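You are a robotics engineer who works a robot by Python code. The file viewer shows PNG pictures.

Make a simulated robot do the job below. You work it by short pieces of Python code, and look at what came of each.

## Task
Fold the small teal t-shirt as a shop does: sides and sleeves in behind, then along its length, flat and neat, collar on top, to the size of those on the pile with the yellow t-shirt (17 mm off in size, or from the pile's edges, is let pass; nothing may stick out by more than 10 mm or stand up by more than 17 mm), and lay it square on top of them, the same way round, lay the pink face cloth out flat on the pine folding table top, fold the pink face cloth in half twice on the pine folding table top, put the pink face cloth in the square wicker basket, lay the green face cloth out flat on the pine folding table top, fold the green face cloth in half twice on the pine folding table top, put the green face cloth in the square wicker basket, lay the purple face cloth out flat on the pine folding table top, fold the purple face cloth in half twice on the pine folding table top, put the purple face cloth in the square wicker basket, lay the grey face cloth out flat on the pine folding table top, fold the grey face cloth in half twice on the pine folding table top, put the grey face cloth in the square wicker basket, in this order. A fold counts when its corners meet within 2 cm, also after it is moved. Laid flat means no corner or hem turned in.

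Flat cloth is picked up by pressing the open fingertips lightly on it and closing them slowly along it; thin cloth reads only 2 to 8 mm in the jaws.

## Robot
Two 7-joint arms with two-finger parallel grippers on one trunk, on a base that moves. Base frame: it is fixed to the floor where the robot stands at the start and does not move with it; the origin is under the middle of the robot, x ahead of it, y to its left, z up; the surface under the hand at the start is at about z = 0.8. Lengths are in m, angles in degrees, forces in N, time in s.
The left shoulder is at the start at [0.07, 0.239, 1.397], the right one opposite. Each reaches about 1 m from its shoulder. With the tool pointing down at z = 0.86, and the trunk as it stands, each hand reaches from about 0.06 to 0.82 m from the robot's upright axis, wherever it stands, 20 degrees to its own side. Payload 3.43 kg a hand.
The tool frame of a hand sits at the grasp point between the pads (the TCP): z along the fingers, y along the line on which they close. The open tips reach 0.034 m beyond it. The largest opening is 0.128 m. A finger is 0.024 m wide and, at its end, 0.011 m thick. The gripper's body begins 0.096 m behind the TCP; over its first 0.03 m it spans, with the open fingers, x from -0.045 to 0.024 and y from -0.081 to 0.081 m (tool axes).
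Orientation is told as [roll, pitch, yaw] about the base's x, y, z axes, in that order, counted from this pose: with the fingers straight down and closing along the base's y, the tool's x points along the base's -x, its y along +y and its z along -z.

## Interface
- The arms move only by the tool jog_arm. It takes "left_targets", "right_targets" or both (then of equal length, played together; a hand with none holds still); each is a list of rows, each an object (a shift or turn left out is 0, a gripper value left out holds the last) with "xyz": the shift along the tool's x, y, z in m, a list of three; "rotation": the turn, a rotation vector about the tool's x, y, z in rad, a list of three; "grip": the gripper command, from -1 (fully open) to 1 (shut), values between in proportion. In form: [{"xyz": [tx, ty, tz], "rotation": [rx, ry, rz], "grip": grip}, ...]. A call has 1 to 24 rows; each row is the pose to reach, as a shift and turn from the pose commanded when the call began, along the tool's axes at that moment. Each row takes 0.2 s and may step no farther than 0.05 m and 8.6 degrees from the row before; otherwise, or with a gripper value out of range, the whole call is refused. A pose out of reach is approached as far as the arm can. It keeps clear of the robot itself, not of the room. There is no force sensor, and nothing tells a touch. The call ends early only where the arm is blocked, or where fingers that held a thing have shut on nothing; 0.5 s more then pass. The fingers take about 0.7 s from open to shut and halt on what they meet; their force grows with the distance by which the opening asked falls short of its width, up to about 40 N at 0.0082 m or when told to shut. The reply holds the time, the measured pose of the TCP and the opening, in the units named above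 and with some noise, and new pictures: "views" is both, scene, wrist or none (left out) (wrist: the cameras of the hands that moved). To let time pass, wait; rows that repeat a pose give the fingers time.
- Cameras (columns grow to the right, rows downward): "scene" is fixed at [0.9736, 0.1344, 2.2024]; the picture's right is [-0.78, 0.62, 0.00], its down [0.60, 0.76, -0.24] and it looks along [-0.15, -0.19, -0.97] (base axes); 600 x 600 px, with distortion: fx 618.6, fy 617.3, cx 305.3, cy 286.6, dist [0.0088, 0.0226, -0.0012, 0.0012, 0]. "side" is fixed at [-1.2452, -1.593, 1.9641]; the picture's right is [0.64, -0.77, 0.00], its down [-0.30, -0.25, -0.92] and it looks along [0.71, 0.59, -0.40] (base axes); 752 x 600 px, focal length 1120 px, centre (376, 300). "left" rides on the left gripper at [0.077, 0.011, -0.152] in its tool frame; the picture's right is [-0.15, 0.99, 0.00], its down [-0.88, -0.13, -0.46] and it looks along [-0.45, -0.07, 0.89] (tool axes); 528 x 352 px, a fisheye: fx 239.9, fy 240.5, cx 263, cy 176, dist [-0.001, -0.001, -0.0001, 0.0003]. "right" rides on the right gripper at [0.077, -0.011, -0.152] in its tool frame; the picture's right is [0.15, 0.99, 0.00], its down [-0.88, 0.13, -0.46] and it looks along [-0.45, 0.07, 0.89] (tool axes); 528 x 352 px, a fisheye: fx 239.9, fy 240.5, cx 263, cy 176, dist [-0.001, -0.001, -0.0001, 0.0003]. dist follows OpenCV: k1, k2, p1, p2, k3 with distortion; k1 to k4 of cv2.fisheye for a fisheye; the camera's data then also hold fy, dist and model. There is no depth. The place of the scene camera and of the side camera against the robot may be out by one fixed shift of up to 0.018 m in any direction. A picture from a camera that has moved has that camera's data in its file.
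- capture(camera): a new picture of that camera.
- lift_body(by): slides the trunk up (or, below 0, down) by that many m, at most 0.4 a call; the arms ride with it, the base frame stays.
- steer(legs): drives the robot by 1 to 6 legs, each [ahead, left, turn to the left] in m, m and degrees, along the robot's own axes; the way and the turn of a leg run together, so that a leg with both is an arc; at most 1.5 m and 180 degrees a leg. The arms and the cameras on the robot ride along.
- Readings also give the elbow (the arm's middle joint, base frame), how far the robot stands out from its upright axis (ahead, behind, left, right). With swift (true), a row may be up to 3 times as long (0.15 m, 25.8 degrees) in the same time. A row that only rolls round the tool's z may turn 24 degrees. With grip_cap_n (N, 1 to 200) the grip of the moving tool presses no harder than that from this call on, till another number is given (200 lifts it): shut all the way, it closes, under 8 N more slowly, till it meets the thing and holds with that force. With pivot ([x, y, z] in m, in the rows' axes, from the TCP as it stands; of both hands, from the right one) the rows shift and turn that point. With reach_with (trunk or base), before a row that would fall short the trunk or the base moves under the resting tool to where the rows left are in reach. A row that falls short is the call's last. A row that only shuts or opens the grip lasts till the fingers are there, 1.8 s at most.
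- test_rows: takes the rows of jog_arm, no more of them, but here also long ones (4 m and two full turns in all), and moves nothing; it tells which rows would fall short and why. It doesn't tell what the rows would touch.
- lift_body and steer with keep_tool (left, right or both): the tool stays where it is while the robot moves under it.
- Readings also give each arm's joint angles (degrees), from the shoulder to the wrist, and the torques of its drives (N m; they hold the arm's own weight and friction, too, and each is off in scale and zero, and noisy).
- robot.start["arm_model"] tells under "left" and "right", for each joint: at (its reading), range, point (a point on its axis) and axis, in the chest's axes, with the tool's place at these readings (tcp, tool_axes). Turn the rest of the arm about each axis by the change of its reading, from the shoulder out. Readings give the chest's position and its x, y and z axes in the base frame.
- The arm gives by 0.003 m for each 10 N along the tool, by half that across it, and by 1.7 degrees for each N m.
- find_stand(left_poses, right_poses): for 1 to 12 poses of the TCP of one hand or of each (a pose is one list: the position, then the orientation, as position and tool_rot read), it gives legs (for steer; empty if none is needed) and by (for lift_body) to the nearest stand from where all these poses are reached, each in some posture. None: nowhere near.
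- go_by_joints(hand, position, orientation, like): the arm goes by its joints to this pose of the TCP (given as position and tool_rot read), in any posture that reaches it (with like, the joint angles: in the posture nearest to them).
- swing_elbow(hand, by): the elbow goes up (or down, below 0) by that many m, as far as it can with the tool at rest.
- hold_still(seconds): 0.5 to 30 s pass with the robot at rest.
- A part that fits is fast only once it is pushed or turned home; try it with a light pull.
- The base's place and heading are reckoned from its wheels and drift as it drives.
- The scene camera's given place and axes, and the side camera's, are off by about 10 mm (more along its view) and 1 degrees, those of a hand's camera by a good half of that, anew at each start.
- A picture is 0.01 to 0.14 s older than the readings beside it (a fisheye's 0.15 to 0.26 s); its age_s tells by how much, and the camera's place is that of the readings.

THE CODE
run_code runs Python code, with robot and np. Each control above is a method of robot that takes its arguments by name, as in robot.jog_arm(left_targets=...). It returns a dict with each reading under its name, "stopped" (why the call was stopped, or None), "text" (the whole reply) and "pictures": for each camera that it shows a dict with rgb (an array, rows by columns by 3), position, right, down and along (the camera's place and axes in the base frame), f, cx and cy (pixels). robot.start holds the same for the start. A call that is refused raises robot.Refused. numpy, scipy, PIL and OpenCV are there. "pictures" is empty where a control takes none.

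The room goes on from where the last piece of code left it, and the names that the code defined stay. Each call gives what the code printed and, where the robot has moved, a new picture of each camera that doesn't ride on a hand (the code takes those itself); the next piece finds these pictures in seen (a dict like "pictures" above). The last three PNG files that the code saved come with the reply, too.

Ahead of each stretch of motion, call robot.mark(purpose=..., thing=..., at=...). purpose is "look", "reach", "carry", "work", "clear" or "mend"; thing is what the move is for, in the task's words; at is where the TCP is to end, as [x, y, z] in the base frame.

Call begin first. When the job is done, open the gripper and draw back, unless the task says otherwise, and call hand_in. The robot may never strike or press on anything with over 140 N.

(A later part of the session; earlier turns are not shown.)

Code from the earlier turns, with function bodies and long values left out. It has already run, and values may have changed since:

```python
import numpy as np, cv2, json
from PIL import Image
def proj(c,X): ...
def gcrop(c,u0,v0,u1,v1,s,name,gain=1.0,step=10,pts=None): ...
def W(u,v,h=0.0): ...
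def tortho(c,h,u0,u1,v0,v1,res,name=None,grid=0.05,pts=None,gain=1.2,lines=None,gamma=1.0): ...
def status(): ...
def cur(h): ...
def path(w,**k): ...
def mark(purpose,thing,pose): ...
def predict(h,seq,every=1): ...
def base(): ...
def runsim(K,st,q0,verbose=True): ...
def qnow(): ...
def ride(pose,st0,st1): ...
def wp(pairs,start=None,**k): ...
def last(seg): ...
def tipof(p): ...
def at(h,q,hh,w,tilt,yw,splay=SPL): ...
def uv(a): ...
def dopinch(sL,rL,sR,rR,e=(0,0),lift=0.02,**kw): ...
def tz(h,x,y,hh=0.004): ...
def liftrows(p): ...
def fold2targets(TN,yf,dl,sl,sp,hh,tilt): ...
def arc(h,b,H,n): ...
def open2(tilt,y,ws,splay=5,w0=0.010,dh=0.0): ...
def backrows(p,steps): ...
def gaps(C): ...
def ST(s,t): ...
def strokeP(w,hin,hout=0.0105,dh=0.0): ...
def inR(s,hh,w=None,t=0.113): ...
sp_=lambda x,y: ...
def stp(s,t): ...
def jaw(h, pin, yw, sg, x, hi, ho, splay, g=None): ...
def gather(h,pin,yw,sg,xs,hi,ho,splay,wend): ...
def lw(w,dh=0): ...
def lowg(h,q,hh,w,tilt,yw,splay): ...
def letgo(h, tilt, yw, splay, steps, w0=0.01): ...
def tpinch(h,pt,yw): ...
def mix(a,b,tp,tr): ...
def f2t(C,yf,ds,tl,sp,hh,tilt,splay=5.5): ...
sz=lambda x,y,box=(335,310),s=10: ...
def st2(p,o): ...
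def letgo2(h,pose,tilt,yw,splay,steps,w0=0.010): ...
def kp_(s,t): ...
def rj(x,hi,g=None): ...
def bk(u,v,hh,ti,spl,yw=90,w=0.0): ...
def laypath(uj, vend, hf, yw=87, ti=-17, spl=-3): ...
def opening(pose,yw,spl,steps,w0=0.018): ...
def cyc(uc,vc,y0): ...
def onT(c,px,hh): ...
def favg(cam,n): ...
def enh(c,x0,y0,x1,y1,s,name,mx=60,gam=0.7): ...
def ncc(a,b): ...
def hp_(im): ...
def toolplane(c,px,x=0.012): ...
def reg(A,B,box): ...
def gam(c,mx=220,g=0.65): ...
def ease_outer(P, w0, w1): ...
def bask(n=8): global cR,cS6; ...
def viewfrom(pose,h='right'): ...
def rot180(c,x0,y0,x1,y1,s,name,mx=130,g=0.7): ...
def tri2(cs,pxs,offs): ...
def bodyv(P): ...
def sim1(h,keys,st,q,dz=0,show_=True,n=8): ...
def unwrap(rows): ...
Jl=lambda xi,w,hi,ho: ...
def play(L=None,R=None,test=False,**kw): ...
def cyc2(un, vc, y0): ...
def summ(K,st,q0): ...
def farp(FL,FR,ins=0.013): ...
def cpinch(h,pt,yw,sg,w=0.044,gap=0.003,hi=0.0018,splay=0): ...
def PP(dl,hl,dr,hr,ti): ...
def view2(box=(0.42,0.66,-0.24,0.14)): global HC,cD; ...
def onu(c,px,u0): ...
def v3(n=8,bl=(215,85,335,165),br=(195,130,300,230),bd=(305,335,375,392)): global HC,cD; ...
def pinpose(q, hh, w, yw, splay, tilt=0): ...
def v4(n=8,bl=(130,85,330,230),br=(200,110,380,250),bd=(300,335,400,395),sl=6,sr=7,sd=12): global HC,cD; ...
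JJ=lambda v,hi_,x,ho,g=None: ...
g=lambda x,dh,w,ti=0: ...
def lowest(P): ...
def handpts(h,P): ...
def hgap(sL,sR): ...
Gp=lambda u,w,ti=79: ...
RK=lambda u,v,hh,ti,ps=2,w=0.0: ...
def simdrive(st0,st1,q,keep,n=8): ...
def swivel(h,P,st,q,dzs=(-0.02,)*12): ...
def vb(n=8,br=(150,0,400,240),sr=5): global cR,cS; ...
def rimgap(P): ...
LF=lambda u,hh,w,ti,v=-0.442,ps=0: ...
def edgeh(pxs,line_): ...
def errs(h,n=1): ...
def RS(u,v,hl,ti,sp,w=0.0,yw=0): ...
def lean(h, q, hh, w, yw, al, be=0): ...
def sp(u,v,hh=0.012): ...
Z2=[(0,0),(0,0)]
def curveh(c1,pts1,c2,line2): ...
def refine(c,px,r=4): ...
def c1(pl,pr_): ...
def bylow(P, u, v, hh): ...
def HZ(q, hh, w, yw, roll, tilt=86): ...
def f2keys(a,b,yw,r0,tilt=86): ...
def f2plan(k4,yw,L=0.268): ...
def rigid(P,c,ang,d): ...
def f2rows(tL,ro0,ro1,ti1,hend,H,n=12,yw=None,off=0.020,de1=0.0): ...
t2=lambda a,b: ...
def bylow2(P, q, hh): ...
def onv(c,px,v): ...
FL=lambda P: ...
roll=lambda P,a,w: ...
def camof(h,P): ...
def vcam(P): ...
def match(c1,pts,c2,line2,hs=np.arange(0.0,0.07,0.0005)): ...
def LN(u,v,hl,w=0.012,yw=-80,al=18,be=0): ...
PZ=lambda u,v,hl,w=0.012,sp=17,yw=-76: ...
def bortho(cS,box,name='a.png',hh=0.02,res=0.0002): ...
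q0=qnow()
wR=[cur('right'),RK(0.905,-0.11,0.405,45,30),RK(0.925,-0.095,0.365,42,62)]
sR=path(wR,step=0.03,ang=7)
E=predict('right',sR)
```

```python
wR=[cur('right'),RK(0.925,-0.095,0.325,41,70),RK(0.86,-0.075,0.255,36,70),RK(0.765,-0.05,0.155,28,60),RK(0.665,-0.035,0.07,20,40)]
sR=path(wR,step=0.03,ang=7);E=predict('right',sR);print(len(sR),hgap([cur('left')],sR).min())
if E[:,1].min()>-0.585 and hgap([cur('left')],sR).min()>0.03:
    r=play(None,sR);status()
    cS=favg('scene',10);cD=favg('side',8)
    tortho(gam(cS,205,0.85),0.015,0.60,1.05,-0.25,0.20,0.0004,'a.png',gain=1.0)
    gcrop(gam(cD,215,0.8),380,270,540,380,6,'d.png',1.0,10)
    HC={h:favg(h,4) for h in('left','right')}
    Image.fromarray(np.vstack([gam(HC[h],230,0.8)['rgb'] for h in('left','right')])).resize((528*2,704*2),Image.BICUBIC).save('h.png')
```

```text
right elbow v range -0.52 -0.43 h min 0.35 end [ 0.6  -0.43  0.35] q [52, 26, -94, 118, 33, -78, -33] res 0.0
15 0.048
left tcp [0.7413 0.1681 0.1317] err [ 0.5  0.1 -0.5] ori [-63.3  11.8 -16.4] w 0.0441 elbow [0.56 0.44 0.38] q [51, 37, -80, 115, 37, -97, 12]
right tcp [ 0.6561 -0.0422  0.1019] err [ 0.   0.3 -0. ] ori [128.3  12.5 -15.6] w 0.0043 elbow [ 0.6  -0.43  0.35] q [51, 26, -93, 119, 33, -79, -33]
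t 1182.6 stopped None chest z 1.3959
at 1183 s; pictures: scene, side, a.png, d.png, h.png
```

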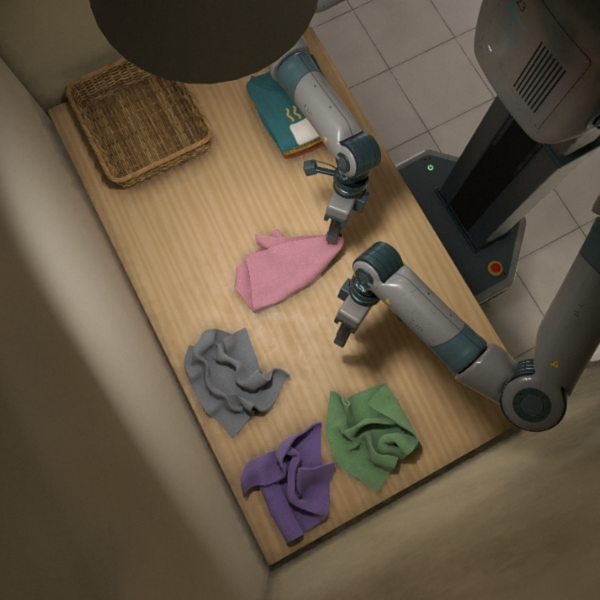

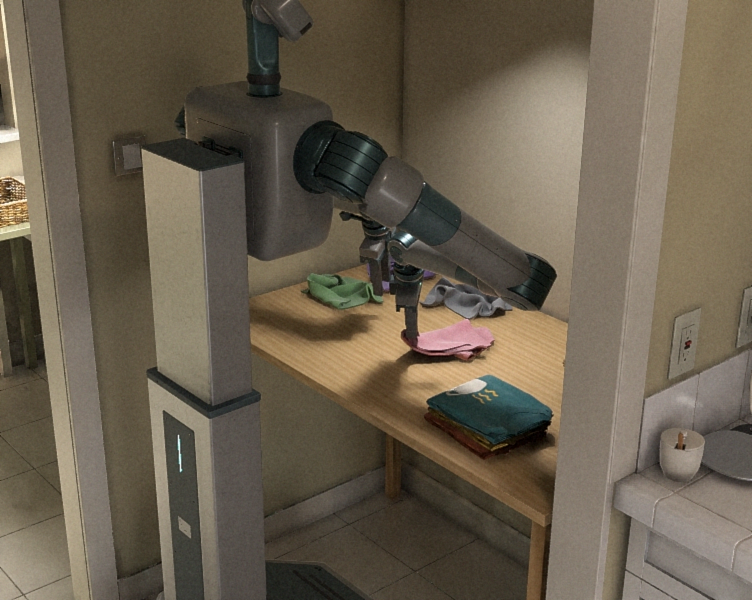

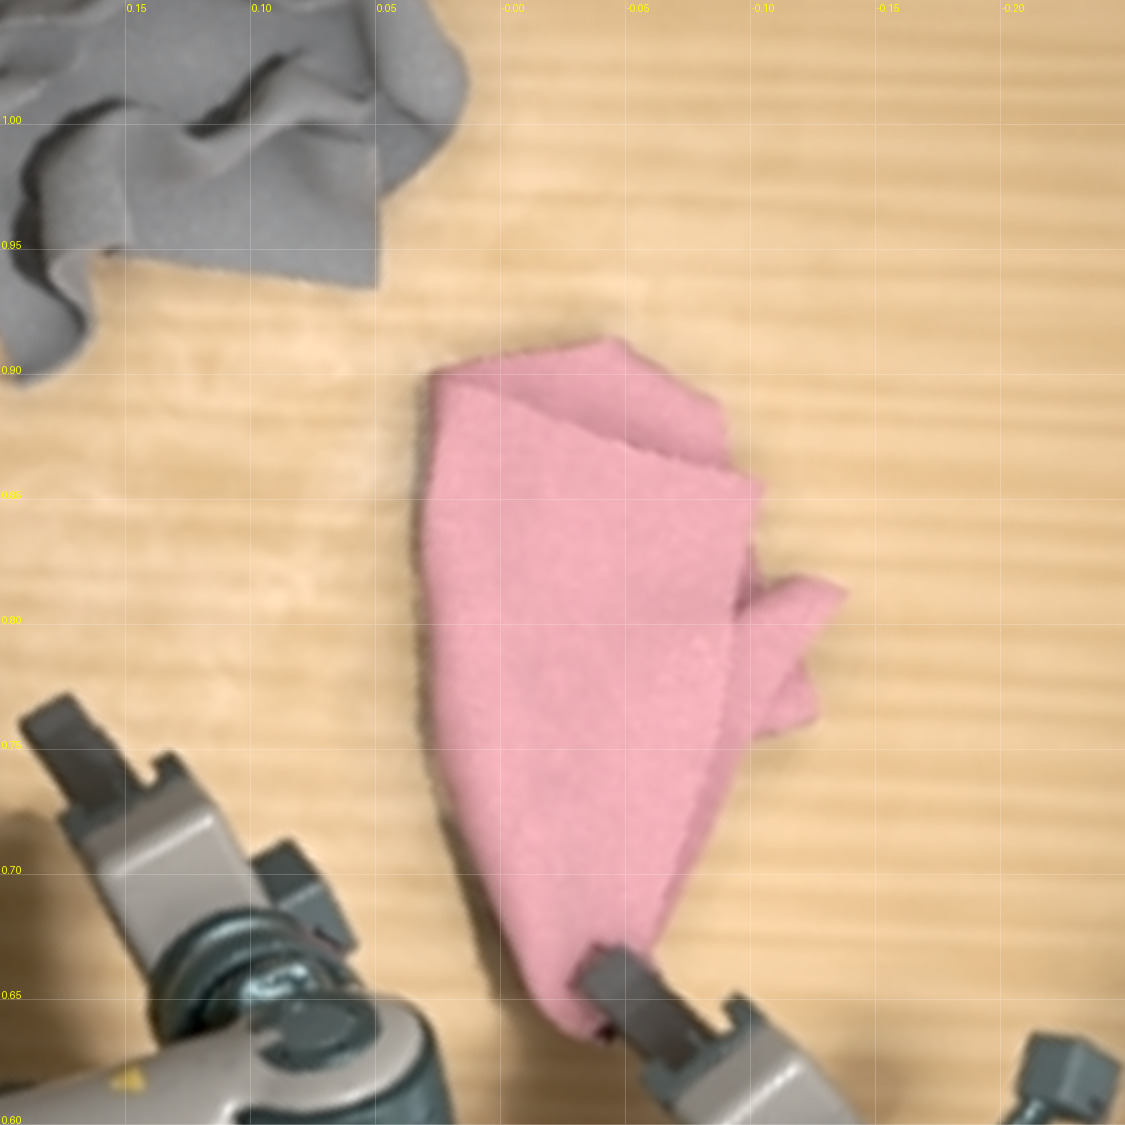

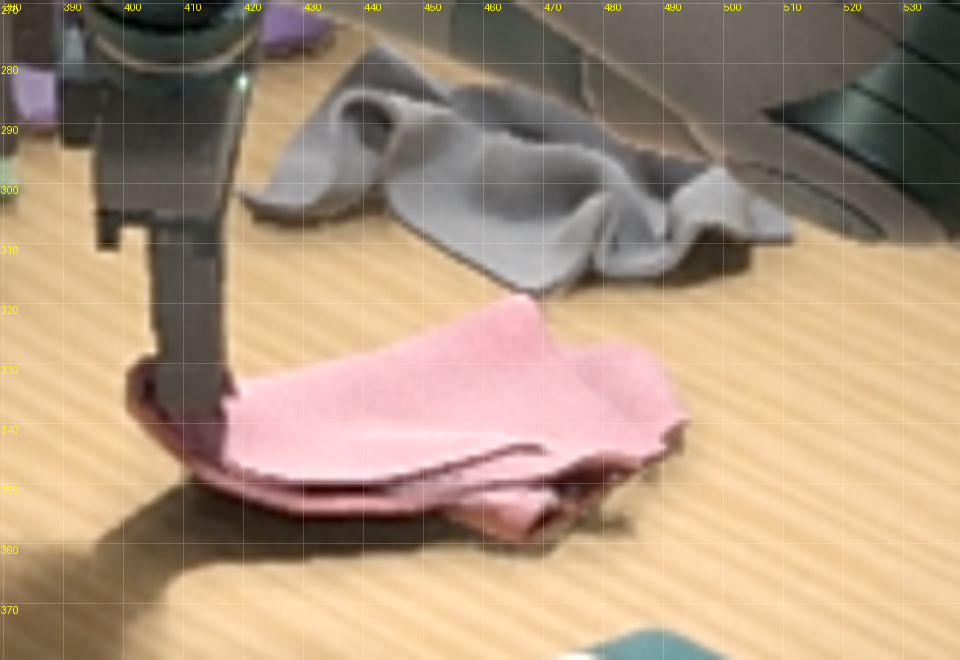

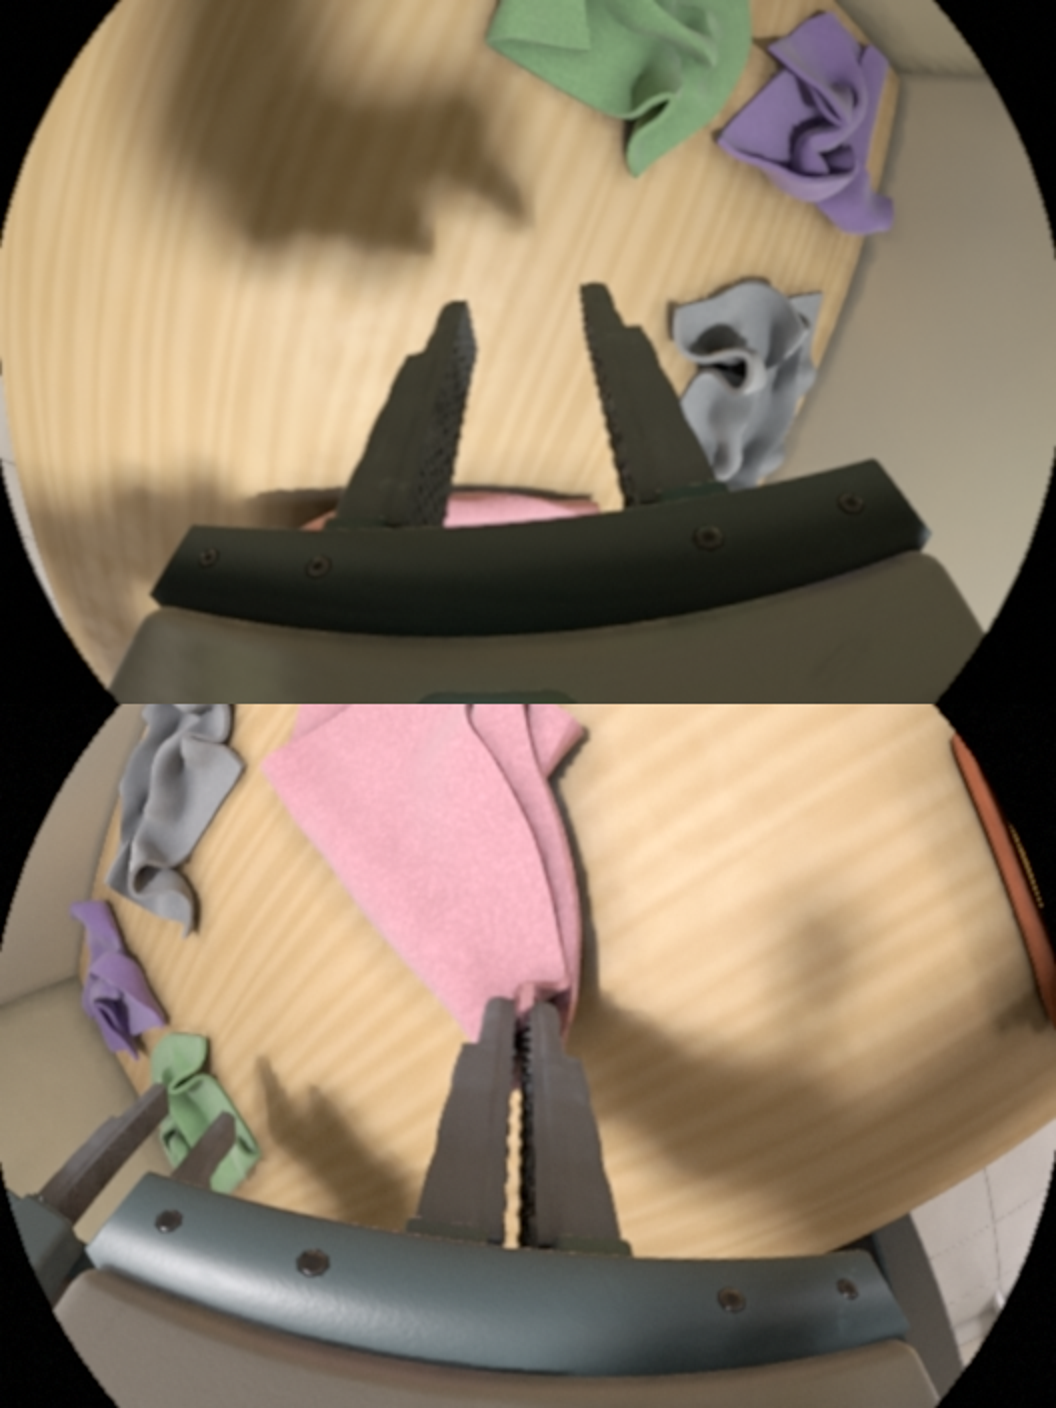

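```python
cS=favg('scene',40);cD=favg('side',30);cR=favg('right',12)
tortho(gam(cS,215,1.2),0.02,0.73,0.93,-0.17,0.0,0.0002,'a.png',gain=1.0,grid=0.01)
gcrop(gam(cD,235,1.3),435,330,505,368,15,'d.png',1.0,5)
gcrop(gam(cR,245,1.3),200,0,320,70,9,'f.png',1.0,10)
q0=qnow()
for st in [base(),(0.21,-0.12,0.85),(0.21,-0.08,-12)]:
  for yw_,sp in[(-120,0),(-105,0),(-105,-12)]:
    P=at('left',(0.805,-0.125),0.015,0.05,0,yw_,sp)
    print(np.round(st,2),yw_,sp,hgap([P],[cur('right')]));runsim([('c',(ride(cur('left'),base(),st),cur('right'))),('pin',(P,cur('right')))],st,q0)
```

```text
[ 0.21 -0.04  0.85] -120 0 [0.063]
c      | l el [0.56 0.44 0.38] q [51, 37, -80, 114, 37, -96, 12]  | r el [ 0.6  -0.43  0.35] q [51, 26, -93, 118, 33, -78, -33]  gap 0.135
pin    | l el [0.66 0.15 0.42] q [66, -3, -105, 60, 75, -67, -141]  | r el [ 0.6  -0.43  0.35] q [51, 26, -93, 118, 33, -78, -33]  gap 0.075
[ 0.21 -0.04  0.85] -105 0 [0.065]
c      | l el [0.56 0.44 0.38] q [51, 37, -80, 114, 37, -96, 12]  | r el [ 0.6  -0.43  0.35] q [51, 26, -93, 118, 33, -78, -33]  gap 0.135
pin    | l el [0.66 0.15 0.41] q [65, -3, -102, 60, 73, -69, -127]  | r el [ 0.6  -0.43  0.35] q [51, 26, -93, 118, 33, -78, -33]  gap 0.073
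[ 0.21 -0.04  0.85] -105 -12 [0.018]
c      | l el [0.56 0.44 0.38] q [51, 37, -80, 114, 37, -96, 12]  | r el [ 0.6  -0.43  0.35] q [51, 26, -93, 118, 33, -78, -33]  gap 0.135
pin    | l el [0.67 0.18 0.43] q [67, 1, -110, 74, 60, -61, -109]  | r el [ 0.6  -0.43  0.35] q [51, 26, -93, 118, 33, -78, -33]  gap 0.041
[ 0.21 -0.12  0.85] -120 0 [0.063]
c      | l el [0.56 0.36 0.38] q [51, 37, -80, 114, 37, -96, 12]  | r el [ 0.61 -0.43  0.33] q [51, 15, -93, 111, 33, -81, -31]  gap 0.065
pin    | l el [0.67 0.15 0.43] q [68, 7, -107, 71, 74, -66, -140]  | r el [ 0.61 -0.43  0.33] q [51, 15, -93, 111, 33, -81, -31]  gap 0.078
[ 0.21 -0.12  0.85] -105 0 [0.065]
c      | l el [0.56 0.36 0.38] q [51, 37, -80, 114, 37, -96, 12]  | r el [ 0.61 -0.43  0.33] q [51, 15, -93, 111, 33, -81, -31]  gap 0.065
pin    | l el [0.67 0.15 0.42] q [66, 8, -104, 71, 72, -68, -126]  | r el [ 0.61 -0.43  0.33] q [51, 15, -93, 111, 33, -81, -31]  gap 0.076
[ 0.21 -0.12  0.85] -105 -12 [0.018]
c      | l el [0.56 0.36 0.38] q [51, 37, -80, 114, 37, -96, 12]  | r el [ 0.61 -0.43  0.33] q [51, 15, -93, 111, 33, -81, -31]  gap 0.065
pin    | l el [0.67 0.18 0.44] q [69, 11, -111, 84, 58, -59, -109]  | r el [ 0.61 -0.43  0.33] q [51, 15, -93, 111, 33, -81, -31]  gap 0.041
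[  0.21  -0.08 -12.  ] -120 0 [0.063]
c      | l el [0.66 0.31 0.38] q [51, 37, -80, 114, 37, -96, 12]  | r el [ 0.56 -0.43  0.34] q [53, 9, -95, 107, 37, -77, -41]  gap 0.033
pin    | l el [0.72 0.17 0.44] q [68, 19, -106, 80, 71, -65, -129]  | r el [ 0.56 -0.43  0.34] q [53, 9, -95, 107, 37, -77, -41]  gap 0.093
[  0.21  -0.08 -12.  ] -105 0 [0.065]
c      | l el [0.66 0.31 0.38] q [51, 37, -80, 114, 37, -96, 12]  | r el [ 0.56 -0.43  0.34] q [53, 9, -95, 107, 37, -77, -41]  gap 0.033
pin    | l el [0.72 0.17 0.43] q [66, 19, -102, 80, 70, -67, -115]  | r el [ 0.56 -0.43  0.34] q [53, 9, -95, 107, 37, -77, -41]  gap 0.091
[  0.21  -0.08 -12.  ] -105 -12 [0.018]
c      | l el [0.66 0.31 0.38] q [51, 37, -80, 114, 37, -96, 12]  | r el [ 0.56 -0.43  0.34] q [53, 9, -95, 107, 37, -77, -41]  gap 0.033
pin    | l el [0.72 0.19 0.44] q [68, 22, -109, 91, 54, -62, -99]  | r el [ 0.56 -0.43  0.34] q [53, 9, -95, 107, 37, -77, -41]  gap 0.047
at 1183 s; pictures: a.png, d.png, f.png
```

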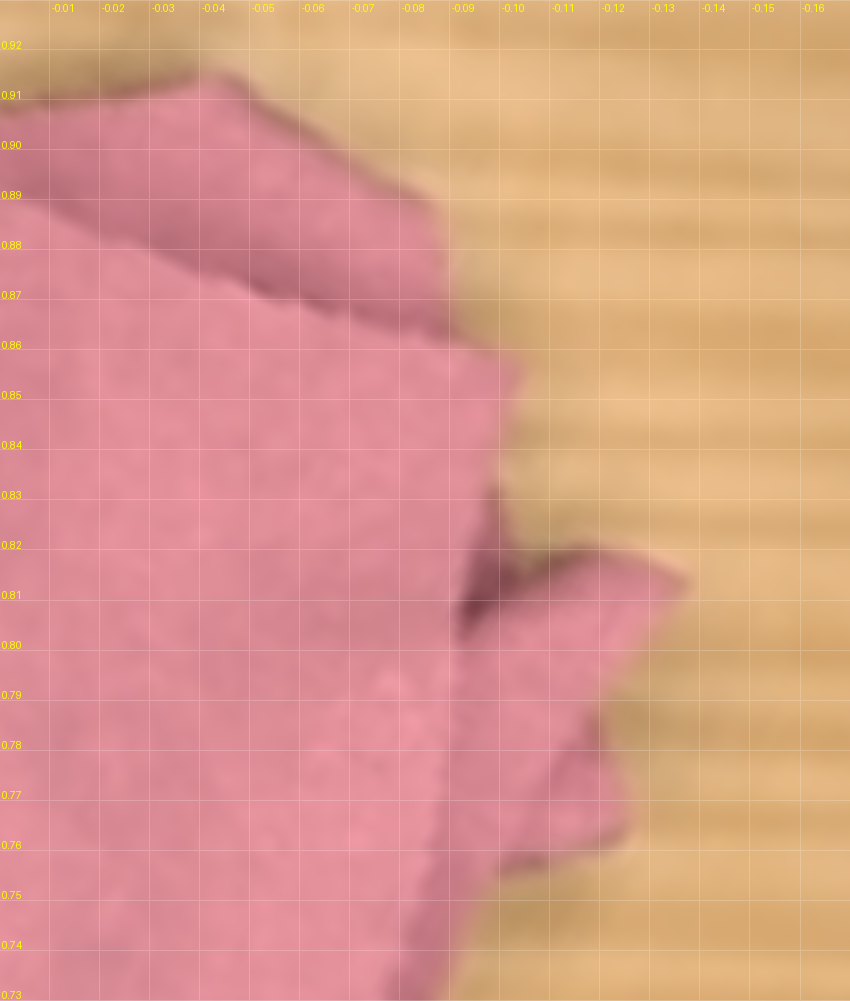

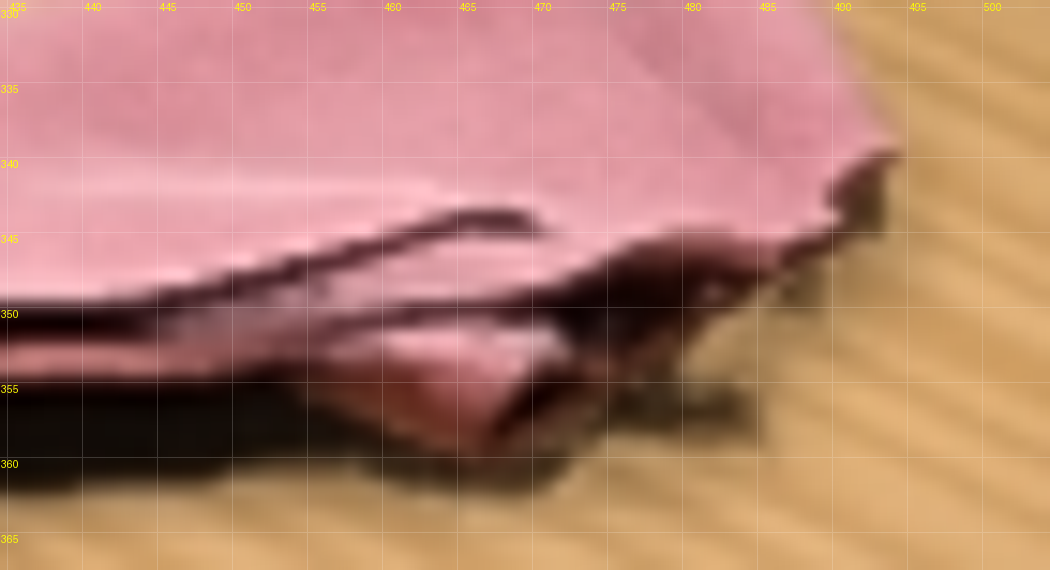

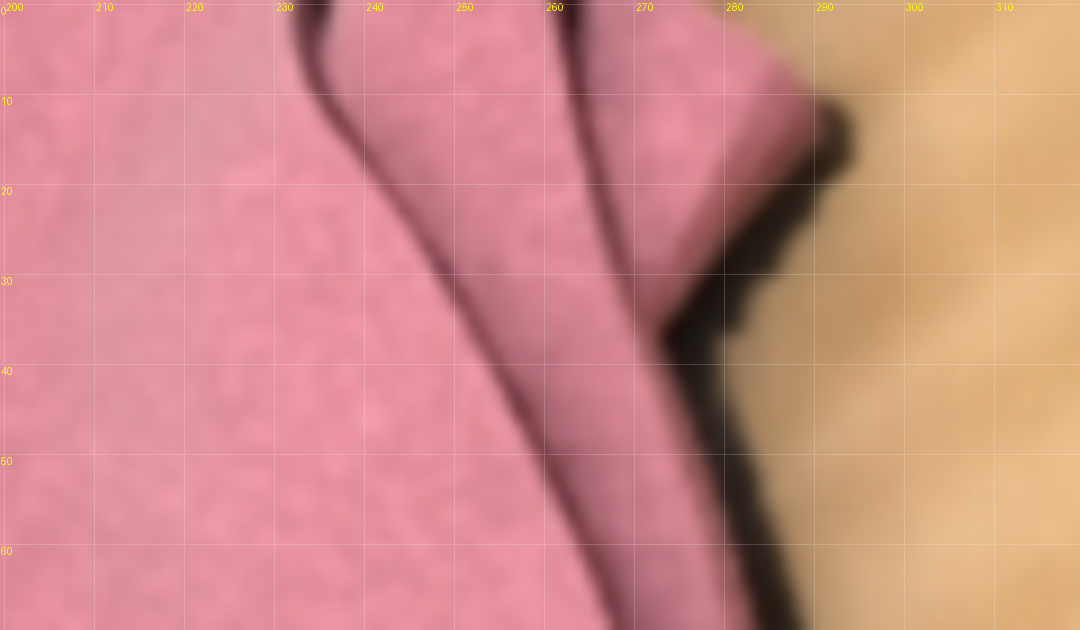

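```python
pxs=proj(cS,W(0.8128,-0.1385,0.02))[0];print(pxs)
for p in[(486,346),(484,345.5)]: print(tri2([cS,cD],[pxs,p],Z2))
pre=at('left',(0.800,-0.120),0.075,0.046,0,-118,-2)
Lc=cur('left')
wL=[Lc,at('left',(0.82,0.10),0.115,0.046,8,-30,-2),at('left',(0.825,-0.04),0.105,0.046,2,-90,-2),pre]
sL=path(wL,step=0.04,ang=8);print(len(sL),hgap(sL,[cur('right')]).min());E=predict('left',sL)
play(sL,None,test=True)
```

```text
[254.94698925 233.26313041]
(array([ 0.8136, -0.135 ,  0.0306]), [0.0002, 0.0002])
(array([ 0.812 , -0.1329,  0.0319]), [0.0025, 0.0025])
20 0.038
left elbow v range 0.19 0.44 h min 0.38 end [0.68 0.19 0.44] q [69, 2, -99, 73, 71, -74, -133] res 0.0002
test 20 rows: every row is in reach
at 1183 s; pictures: scene, side
```

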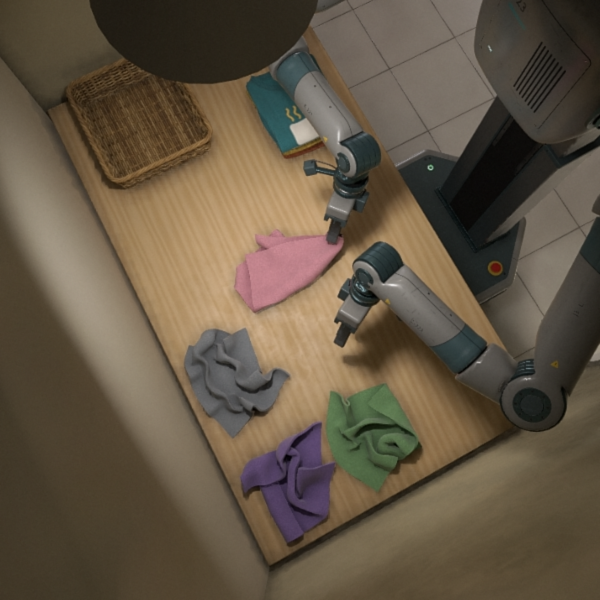

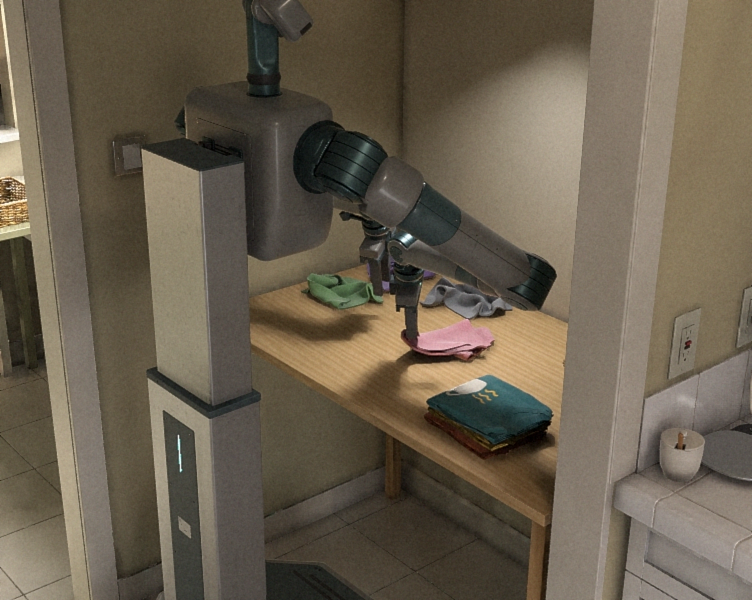

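```python
mark('reach','pink face cloth',at('left',(0.803,-0.122),0.012,0,0,-118,0))
r=play(sL,None);status()
cL=favg('left',12)
gcrop(gam(cL,225,0.9),170,60,350,210,6,'e.png',1.0,10)
print(proj(cL,W(0.8136,-0.135,0.0306)))
```

```text
left tcp [ 0.799  -0.1188  0.1087] err [ 0.1  0.6 -0.3] ori [152.2  -0.7  -1.7] w 0.0441 elbow [0.68 0.19 0.44] q [68, 2, -98, 75, 69, -75, -132]
right tcp [ 0.6562 -0.0426  0.1024] err [ 0.1 -0.1  0.5] ori [128.2  12.6 -15.6] w 0.0043 elbow [ 0.6  -0.43  0.35] q [51, 26, -93, 119, 33, -79, -33]
t 1188.0 stopped None chest z 1.3968
[[268.95088219 120.75758801]]
at 1188 s; pictures: scene, side, e.png
```

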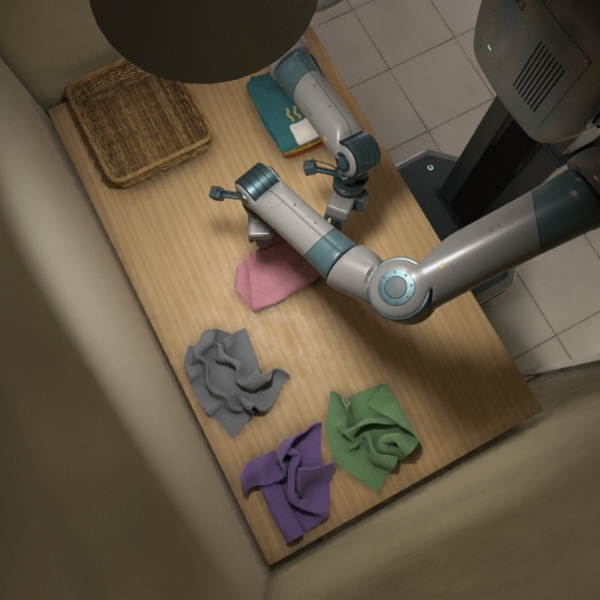

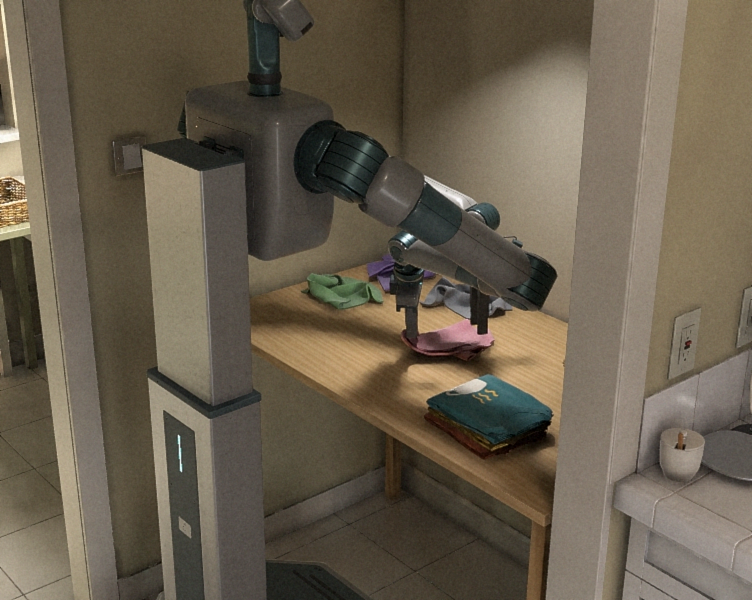

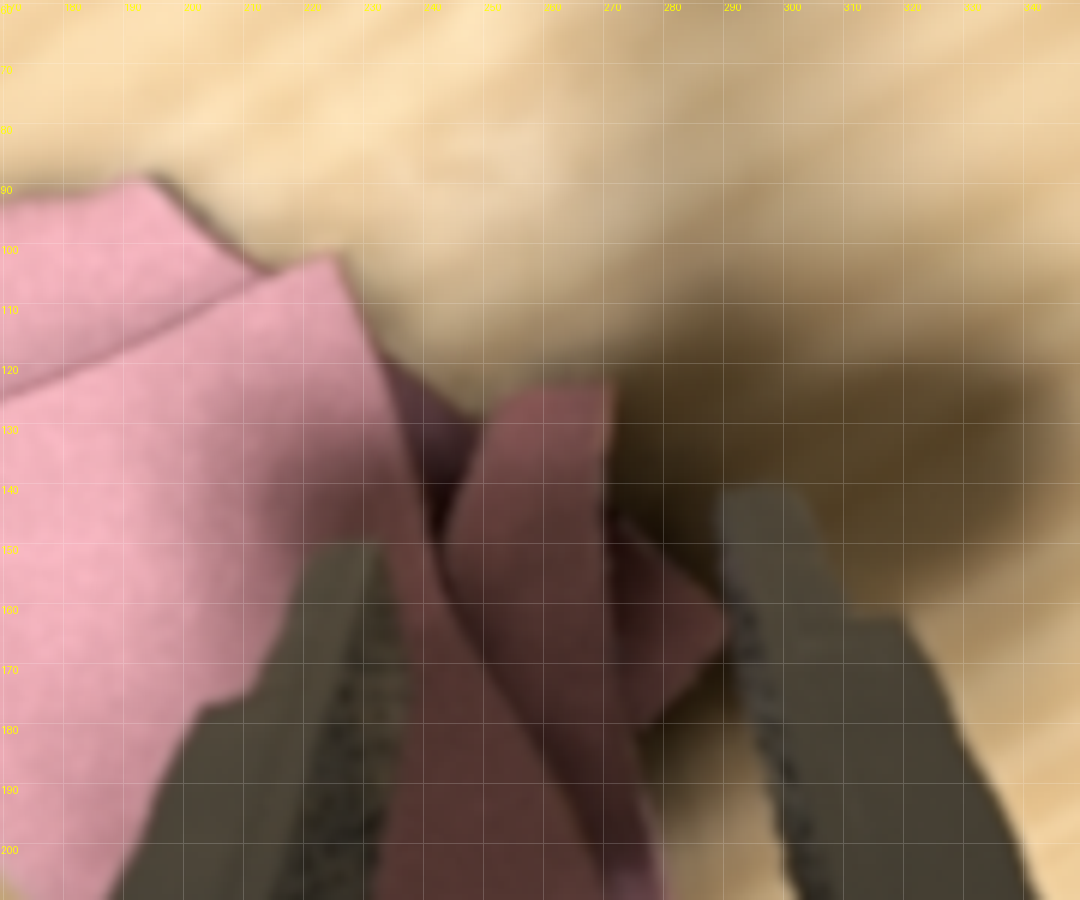

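```python
k3,res=tri2([cL,cS,cD],[(272,123),pxs,(486,346)],[(0,0)]*3);print(k3,res)
print(tri2([cL,cS],[(272,123),pxs],Z2), 'k1',tri2([cL,cS],[(226,102),proj(cS,W(0.857,-0.105,0.02))[0]],Z2))
e2_=None
for nm,px,hh in[('edge',(270.5,145),0.028),('edge',(272,170),0.026),('fold',(255,125),0.026),('fold',(249,135),0.024),('fold',(244,150),0.024),('hem',(234,122),0.024),('hem',(243,155),0.03),('low',(291,163),0.012),('low',(273,146),0.012)]:
    X=onT(cL,px,hh);d=X[:2]-k3[:2];print(nm,X.round(4),'along %.1f across %.1f'%(d@uv(148)*1000,d@uv(58)*1000))
```

```text
[ 0.8121 -0.1357  0.0312] [0.0019, 0.0018, 0.0003]
(array([ 0.8119, -0.1356,  0.0307]), [0.0019, 0.0019]) k1 (array([ 0.8544, -0.1085,  0.0078]), [0.0019, 0.0019])
edge [ 0.792  -0.1214  0.028 ] along 24.6 across 1.5
edge [ 0.768  -0.1062  0.026 ] along 53.1 across 1.6
fold [ 0.8173 -0.1208  0.026 ] along 3.4 across 15.4
fold [ 0.8123 -0.1094  0.024 ] along 13.8 across 22.4
fold [ 0.8026 -0.0954  0.024 ] along 29.4 across 29.1
hem [ 0.832  -0.1056  0.024 ] along -0.9 across 36.1
hem [ 0.8004 -0.093   0.03  ] along 32.6 across 30.0
low [ 0.7572 -0.1248  0.012 ] along 52.4 across -19.9
low [ 0.785 -0.12   0.012] along 31.3 across -1.1
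at 1188 s; pictures: none, as the robot has not moved
```

```python
ea,ec=uv(148),uv(58)
PP=lambda ac,hh,w:at('left',k3[:2]+ea*0.012+ec*ac,hh,w,0,-122,0)
sL=path([cur('left'),PP(0.011,0.045,0.039),PP(0.011,0.0145,0.039)],step=0.018)+[PP(0.0115,0.014,0.032),PP(0.012,0.0135,0.025),PP(0.013,0.013,0.018),PP(0.014,0.013,0.012),PP(0.014,0.013,0.0),PP(0.014,0.013,0.0),PP(0.011,0.022,0),PP(0.004,0.04,0)]
print(hgap(sL,[cur('right')]).min())
r=play(sL,None,grip_cap_n=20);status()
cL=favg('left',12);cD=favg('side',10)
gcrop(gam(cL,225,0.8),170,60,350,230,6,'e.png',1.0,10)
gcrop(gam(cD,225,0.9),420,305,510,370,11,'d.png',1.0,10)
```

```text
0.043
left tcp [ 0.8041 -0.1253  0.0738] err [ 0.1  0.6 -0.2] ori [1.48e+02 2.00e-01 1.00e-01] w 0.0035 elbow [0.67 0.17 0.42] q [66, -1, -100, 66, 71, -73, -141]
right tcp [ 0.656  -0.0427  0.1024] err [-0.1 -0.2  0.5] ori [128.2  12.6 -15.6] w 0.0043 elbow [ 0.6  -0.43  0.35] q [51, 26, -93, 119, 33, -79, -33]
t 1192.3 stopped None chest z 1.3962
at 1192 s; pictures: scene, side, e.png, d.png
```

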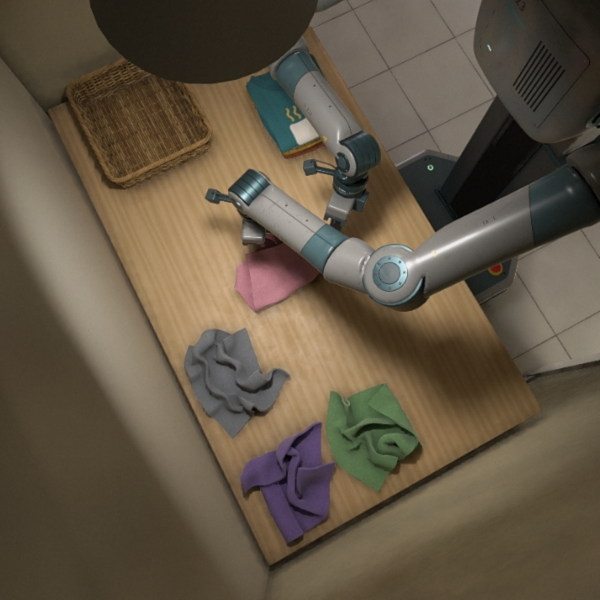

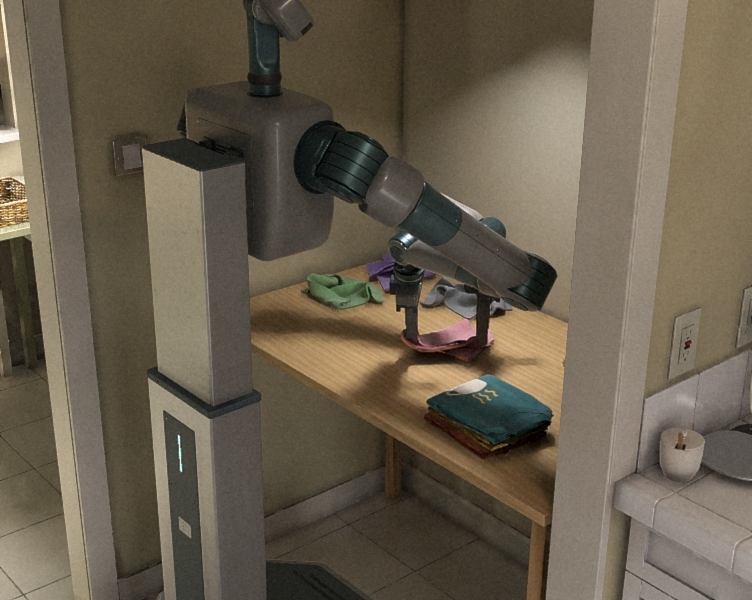

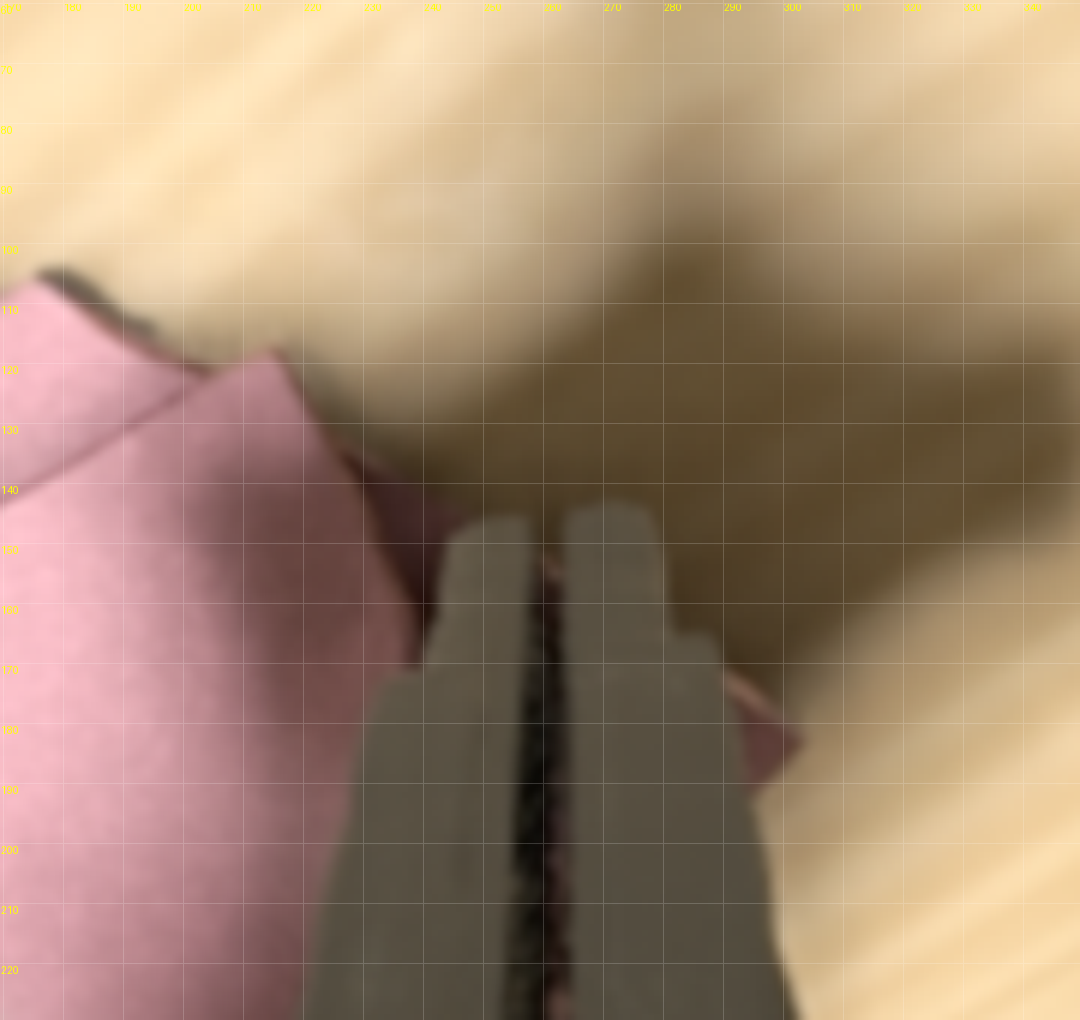

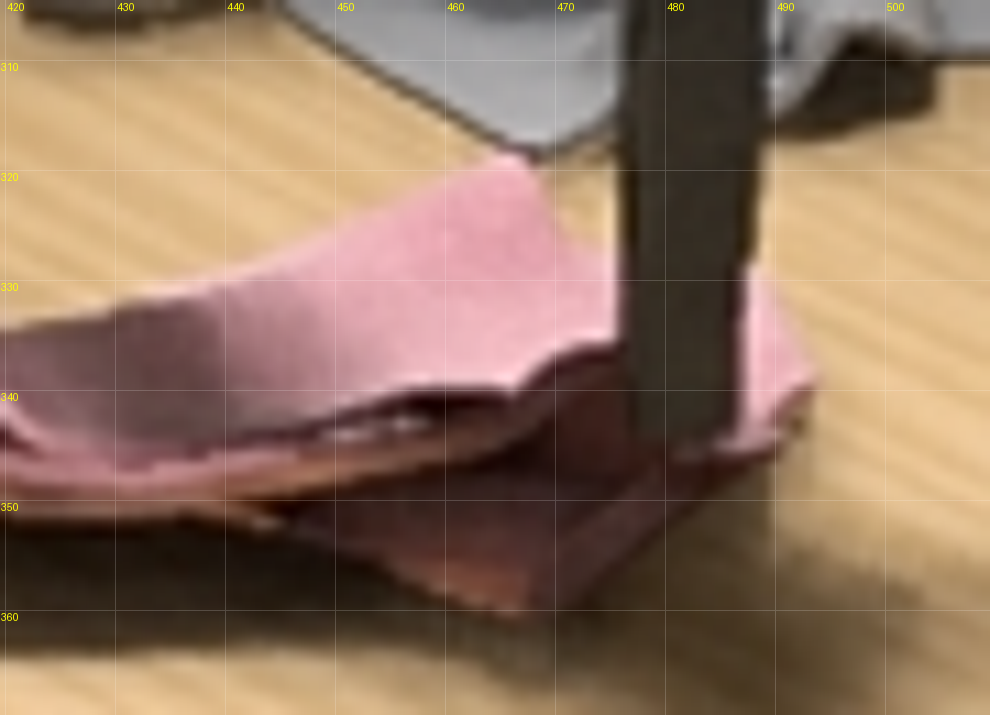

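```python
q0=qnow()
def SP(v,hh,yr,beL,beR,sp=0.228,uc=0.745,psi=-90,alL=6,alR=12):
    d=uv(psi+90)*sp/2
    return (lean('left',(uc+d[0],v+d[1]),hh,0,psi,alL,beL),lean('right',(uc-d[0],v-d[1]),hh,0,yr,alR,beR))
for st in [base(),(0.21,-0.08,-8)]:
  for yr in(150,):
    K=[('c',(cur('left'),cur('right'))),('up',SP(-0.045,0.17,100,0,10,0.20,0.745,-108,8,14)),('hang',SP(0.05,0.30,yr,0,12,0.22,alL=12,alR=18)),('l1',SP(0.085,0.27,yr,0,12,alL=12,alR=18)),('l2',SP(0.0,0.16,yr,4,16,alL=10,alR=14)),('l3',SP(-0.09,0.07,yr,6,20)),('l4',SP(-0.15,0.016,yr,6,22))]
    print(st,yr,[hgap([a],[b])[0] for n,(a,b) in K]);runsim(K,st,q0)
```

```text
(np.float64(0.20928037558925666), np.float64(-0.041049133701398885), np.float64(0.8525696416601711)) 150 [np.float64(0.061), np.float64(0.075), np.float64(0.103), np.float64(0.111), np.float64(0.106), np.float64(0.113), np.float64(0.113)]
c      | l el [0.67 0.16 0.42] q [66, -2, -99, 64, 71, -72, -142]  | r el [ 0.6  -0.43  0.35] q [51, 26, -93, 118, 33, -78, -33]  gap 0.081
up     | l el [0.69 0.24 0.49] q [76, 9, -95, 84, 69, -80, -121]  | r el [ 0.68 -0.38  0.48] q [74, 19, -104, 127, 49, -80, -77]  gap 0.105
hang   | l el [0.67 0.36 0.57] q [85, 26, -89, 100, 74, -87, -106]  | r el [ 0.71 -0.3   0.62] q [94, 7, -103, 131, 63, -79, -113]  gap 0.144
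l1     | l el [0.66 0.39 0.55] q [83, 30, -90, 101, 72, -84, -109]  | r el [ 0.71 -0.26  0.6 ] q [91, 2, -105, 126, 60, -79, -112]  gap 0.149
l2     | l el [0.68 0.29 0.49] q [75, 15, -95, 87, 65, -81, -106]  | r el [ 0.69 -0.37  0.52] q [80, 17, -116, 129, 43, -68, -117]  gap 0.147
l3     | l el [0.67 0.16 0.44] q [68, -1, -97, 62, 65, -77, -112]  | r el [ 0.64 -0.48  0.47] q [73, 32, -124, 125, 29, -52, -124]  gap 0.156
l4     | l el [0.64 0.07 0.41] q [63, -14, -98, 40, 65, -72, -119]  | r el [ 0.6  -0.53  0.45] q [68, 40, -127, 119, 22, -41, -128]  gap 0.154
(0.21, -0.08, -8) 150 [np.float64(0.061), np.float64(0.075), np.float64(0.103), np.float64(0.111), np.float64(0.106), np.float64(0.113), np.float64(0.113)]
c      | l el [0.71 0.18 0.43] q [67, 15, -100, 80, 70, -71, -134]  | r el [ 0.57 -0.43  0.34] q [52, 12, -95, 109, 36, -78, -38]  gap 0.093
up     | l el [0.72 0.25 0.5 ] q [76, 25, -95, 97, 68, -79, -116]  | r el [ 0.65 -0.39  0.48] q [74, 5, -104, 117, 53, -78, -82]  gap 0.112
hang   | l el [0.68 0.37 0.57] q [85, 43, -89, 110, 74, -86, -104]  | r el [ 0.68 -0.31  0.62] q [94, -5, -101, 120, 66, -76, -120]  gap 0.144
l1     | l el [0.66 0.39 0.56] q [82, 47, -90, 110, 72, -83, -108]  | r el [ 0.67 -0.28  0.6 ] q [91, -10, -103, 115, 63, -76, -119]  gap 0.129
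l2     | l el [0.7  0.29 0.5 ] q [75, 32, -95, 98, 64, -81, -101]  | r el [ 0.66 -0.38  0.52] q [81, 3, -114, 119, 48, -65, -122]  gap 0.148
l3     | l el [0.71 0.18 0.44] q [68, 16, -97, 78, 64, -78, -104]  | r el [ 0.62 -0.48  0.47] q [73, 18, -122, 118, 36, -52, -128]  gap 0.156
l4     | l el [0.7  0.11 0.41] q [64, 6, -98, 63, 63, -74, -107]  | r el [ 0.59 -0.54  0.44] q [69, 25, -126, 113, 30, -42, -132]  gap 0.156
at 1192 s; pictures: none, as the robot has not moved
```

```python
P_up=SP(-0.05,0.14,95,0,10,0.195,0.742,-110,6,14)
P_m=SP(0.01,0.255,150,0,12,0.215,0.745,-95,11,17)
P_h=SP(0.07,0.30,186,2,12,0.222,0.745,-90,12,18)
sL,sR=wp([P_up,P_m,P_h],step=0.025,ang=7.8);print(len(sL),hgap(sL,sR).min(),[round(float(np.linalg.norm(tipof(a)-tipof(b))),3) for a,b in zip(sL,sR)][::3])
predict('left',sL);predict('right',sR)
mark('work','pink face cloth',P_h[0])
r=play(sL,sR,grip_cap_n=25);status()
cS=favg('scene',8);cD=favg('side',8);cR=favg('right',6);cL=favg('left',6)
gcrop(gam(cD,215,0.8),320,160,520,370,5,'d.png',1.0,10)
Image.fromarray(np.vstack([gam(c,230,0.8)['rgb'] for c in(cL,cR)])).resize((528*2,704*2),Image.BICUBIC).save('h.png')
```

```text
21 0.058 [0.17, 0.179, 0.189, 0.198, 0.206, 0.214, 0.22]
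left elbow v range 0.17 0.37 h min 0.42 end [0.67 0.37 0.57] q [86, 27, -89, 101, 74, -88, -107] res 0.0002
right elbow v range -0.43 -0.26 h min 0.35 end [ 0.71 -0.26  0.68] q [102, 2, -109, 128, 65, -70, -145] res 0.0001
left tcp [0.8489 0.0697 0.333 ] err [-0.1  0.9 -0.2] ori [-179.9    1.9  -11.8] w 0.0035 elbow [0.67 0.37 0.57] q [86, 28, -89, 102, 74, -88, -106]
right tcp [0.624  0.063  0.3317] err [0.3 0.1 0.1] ori [-84.   11.9 -17.8] w 0.0043 elbow [ 0.71 -0.26  0.68] q [102, 2, -108, 129, 65, -71, -144]
t 1197.8 stopped None chest z 1.3957
at 1199 s; pictures: scene, side, d.png, h.png
```

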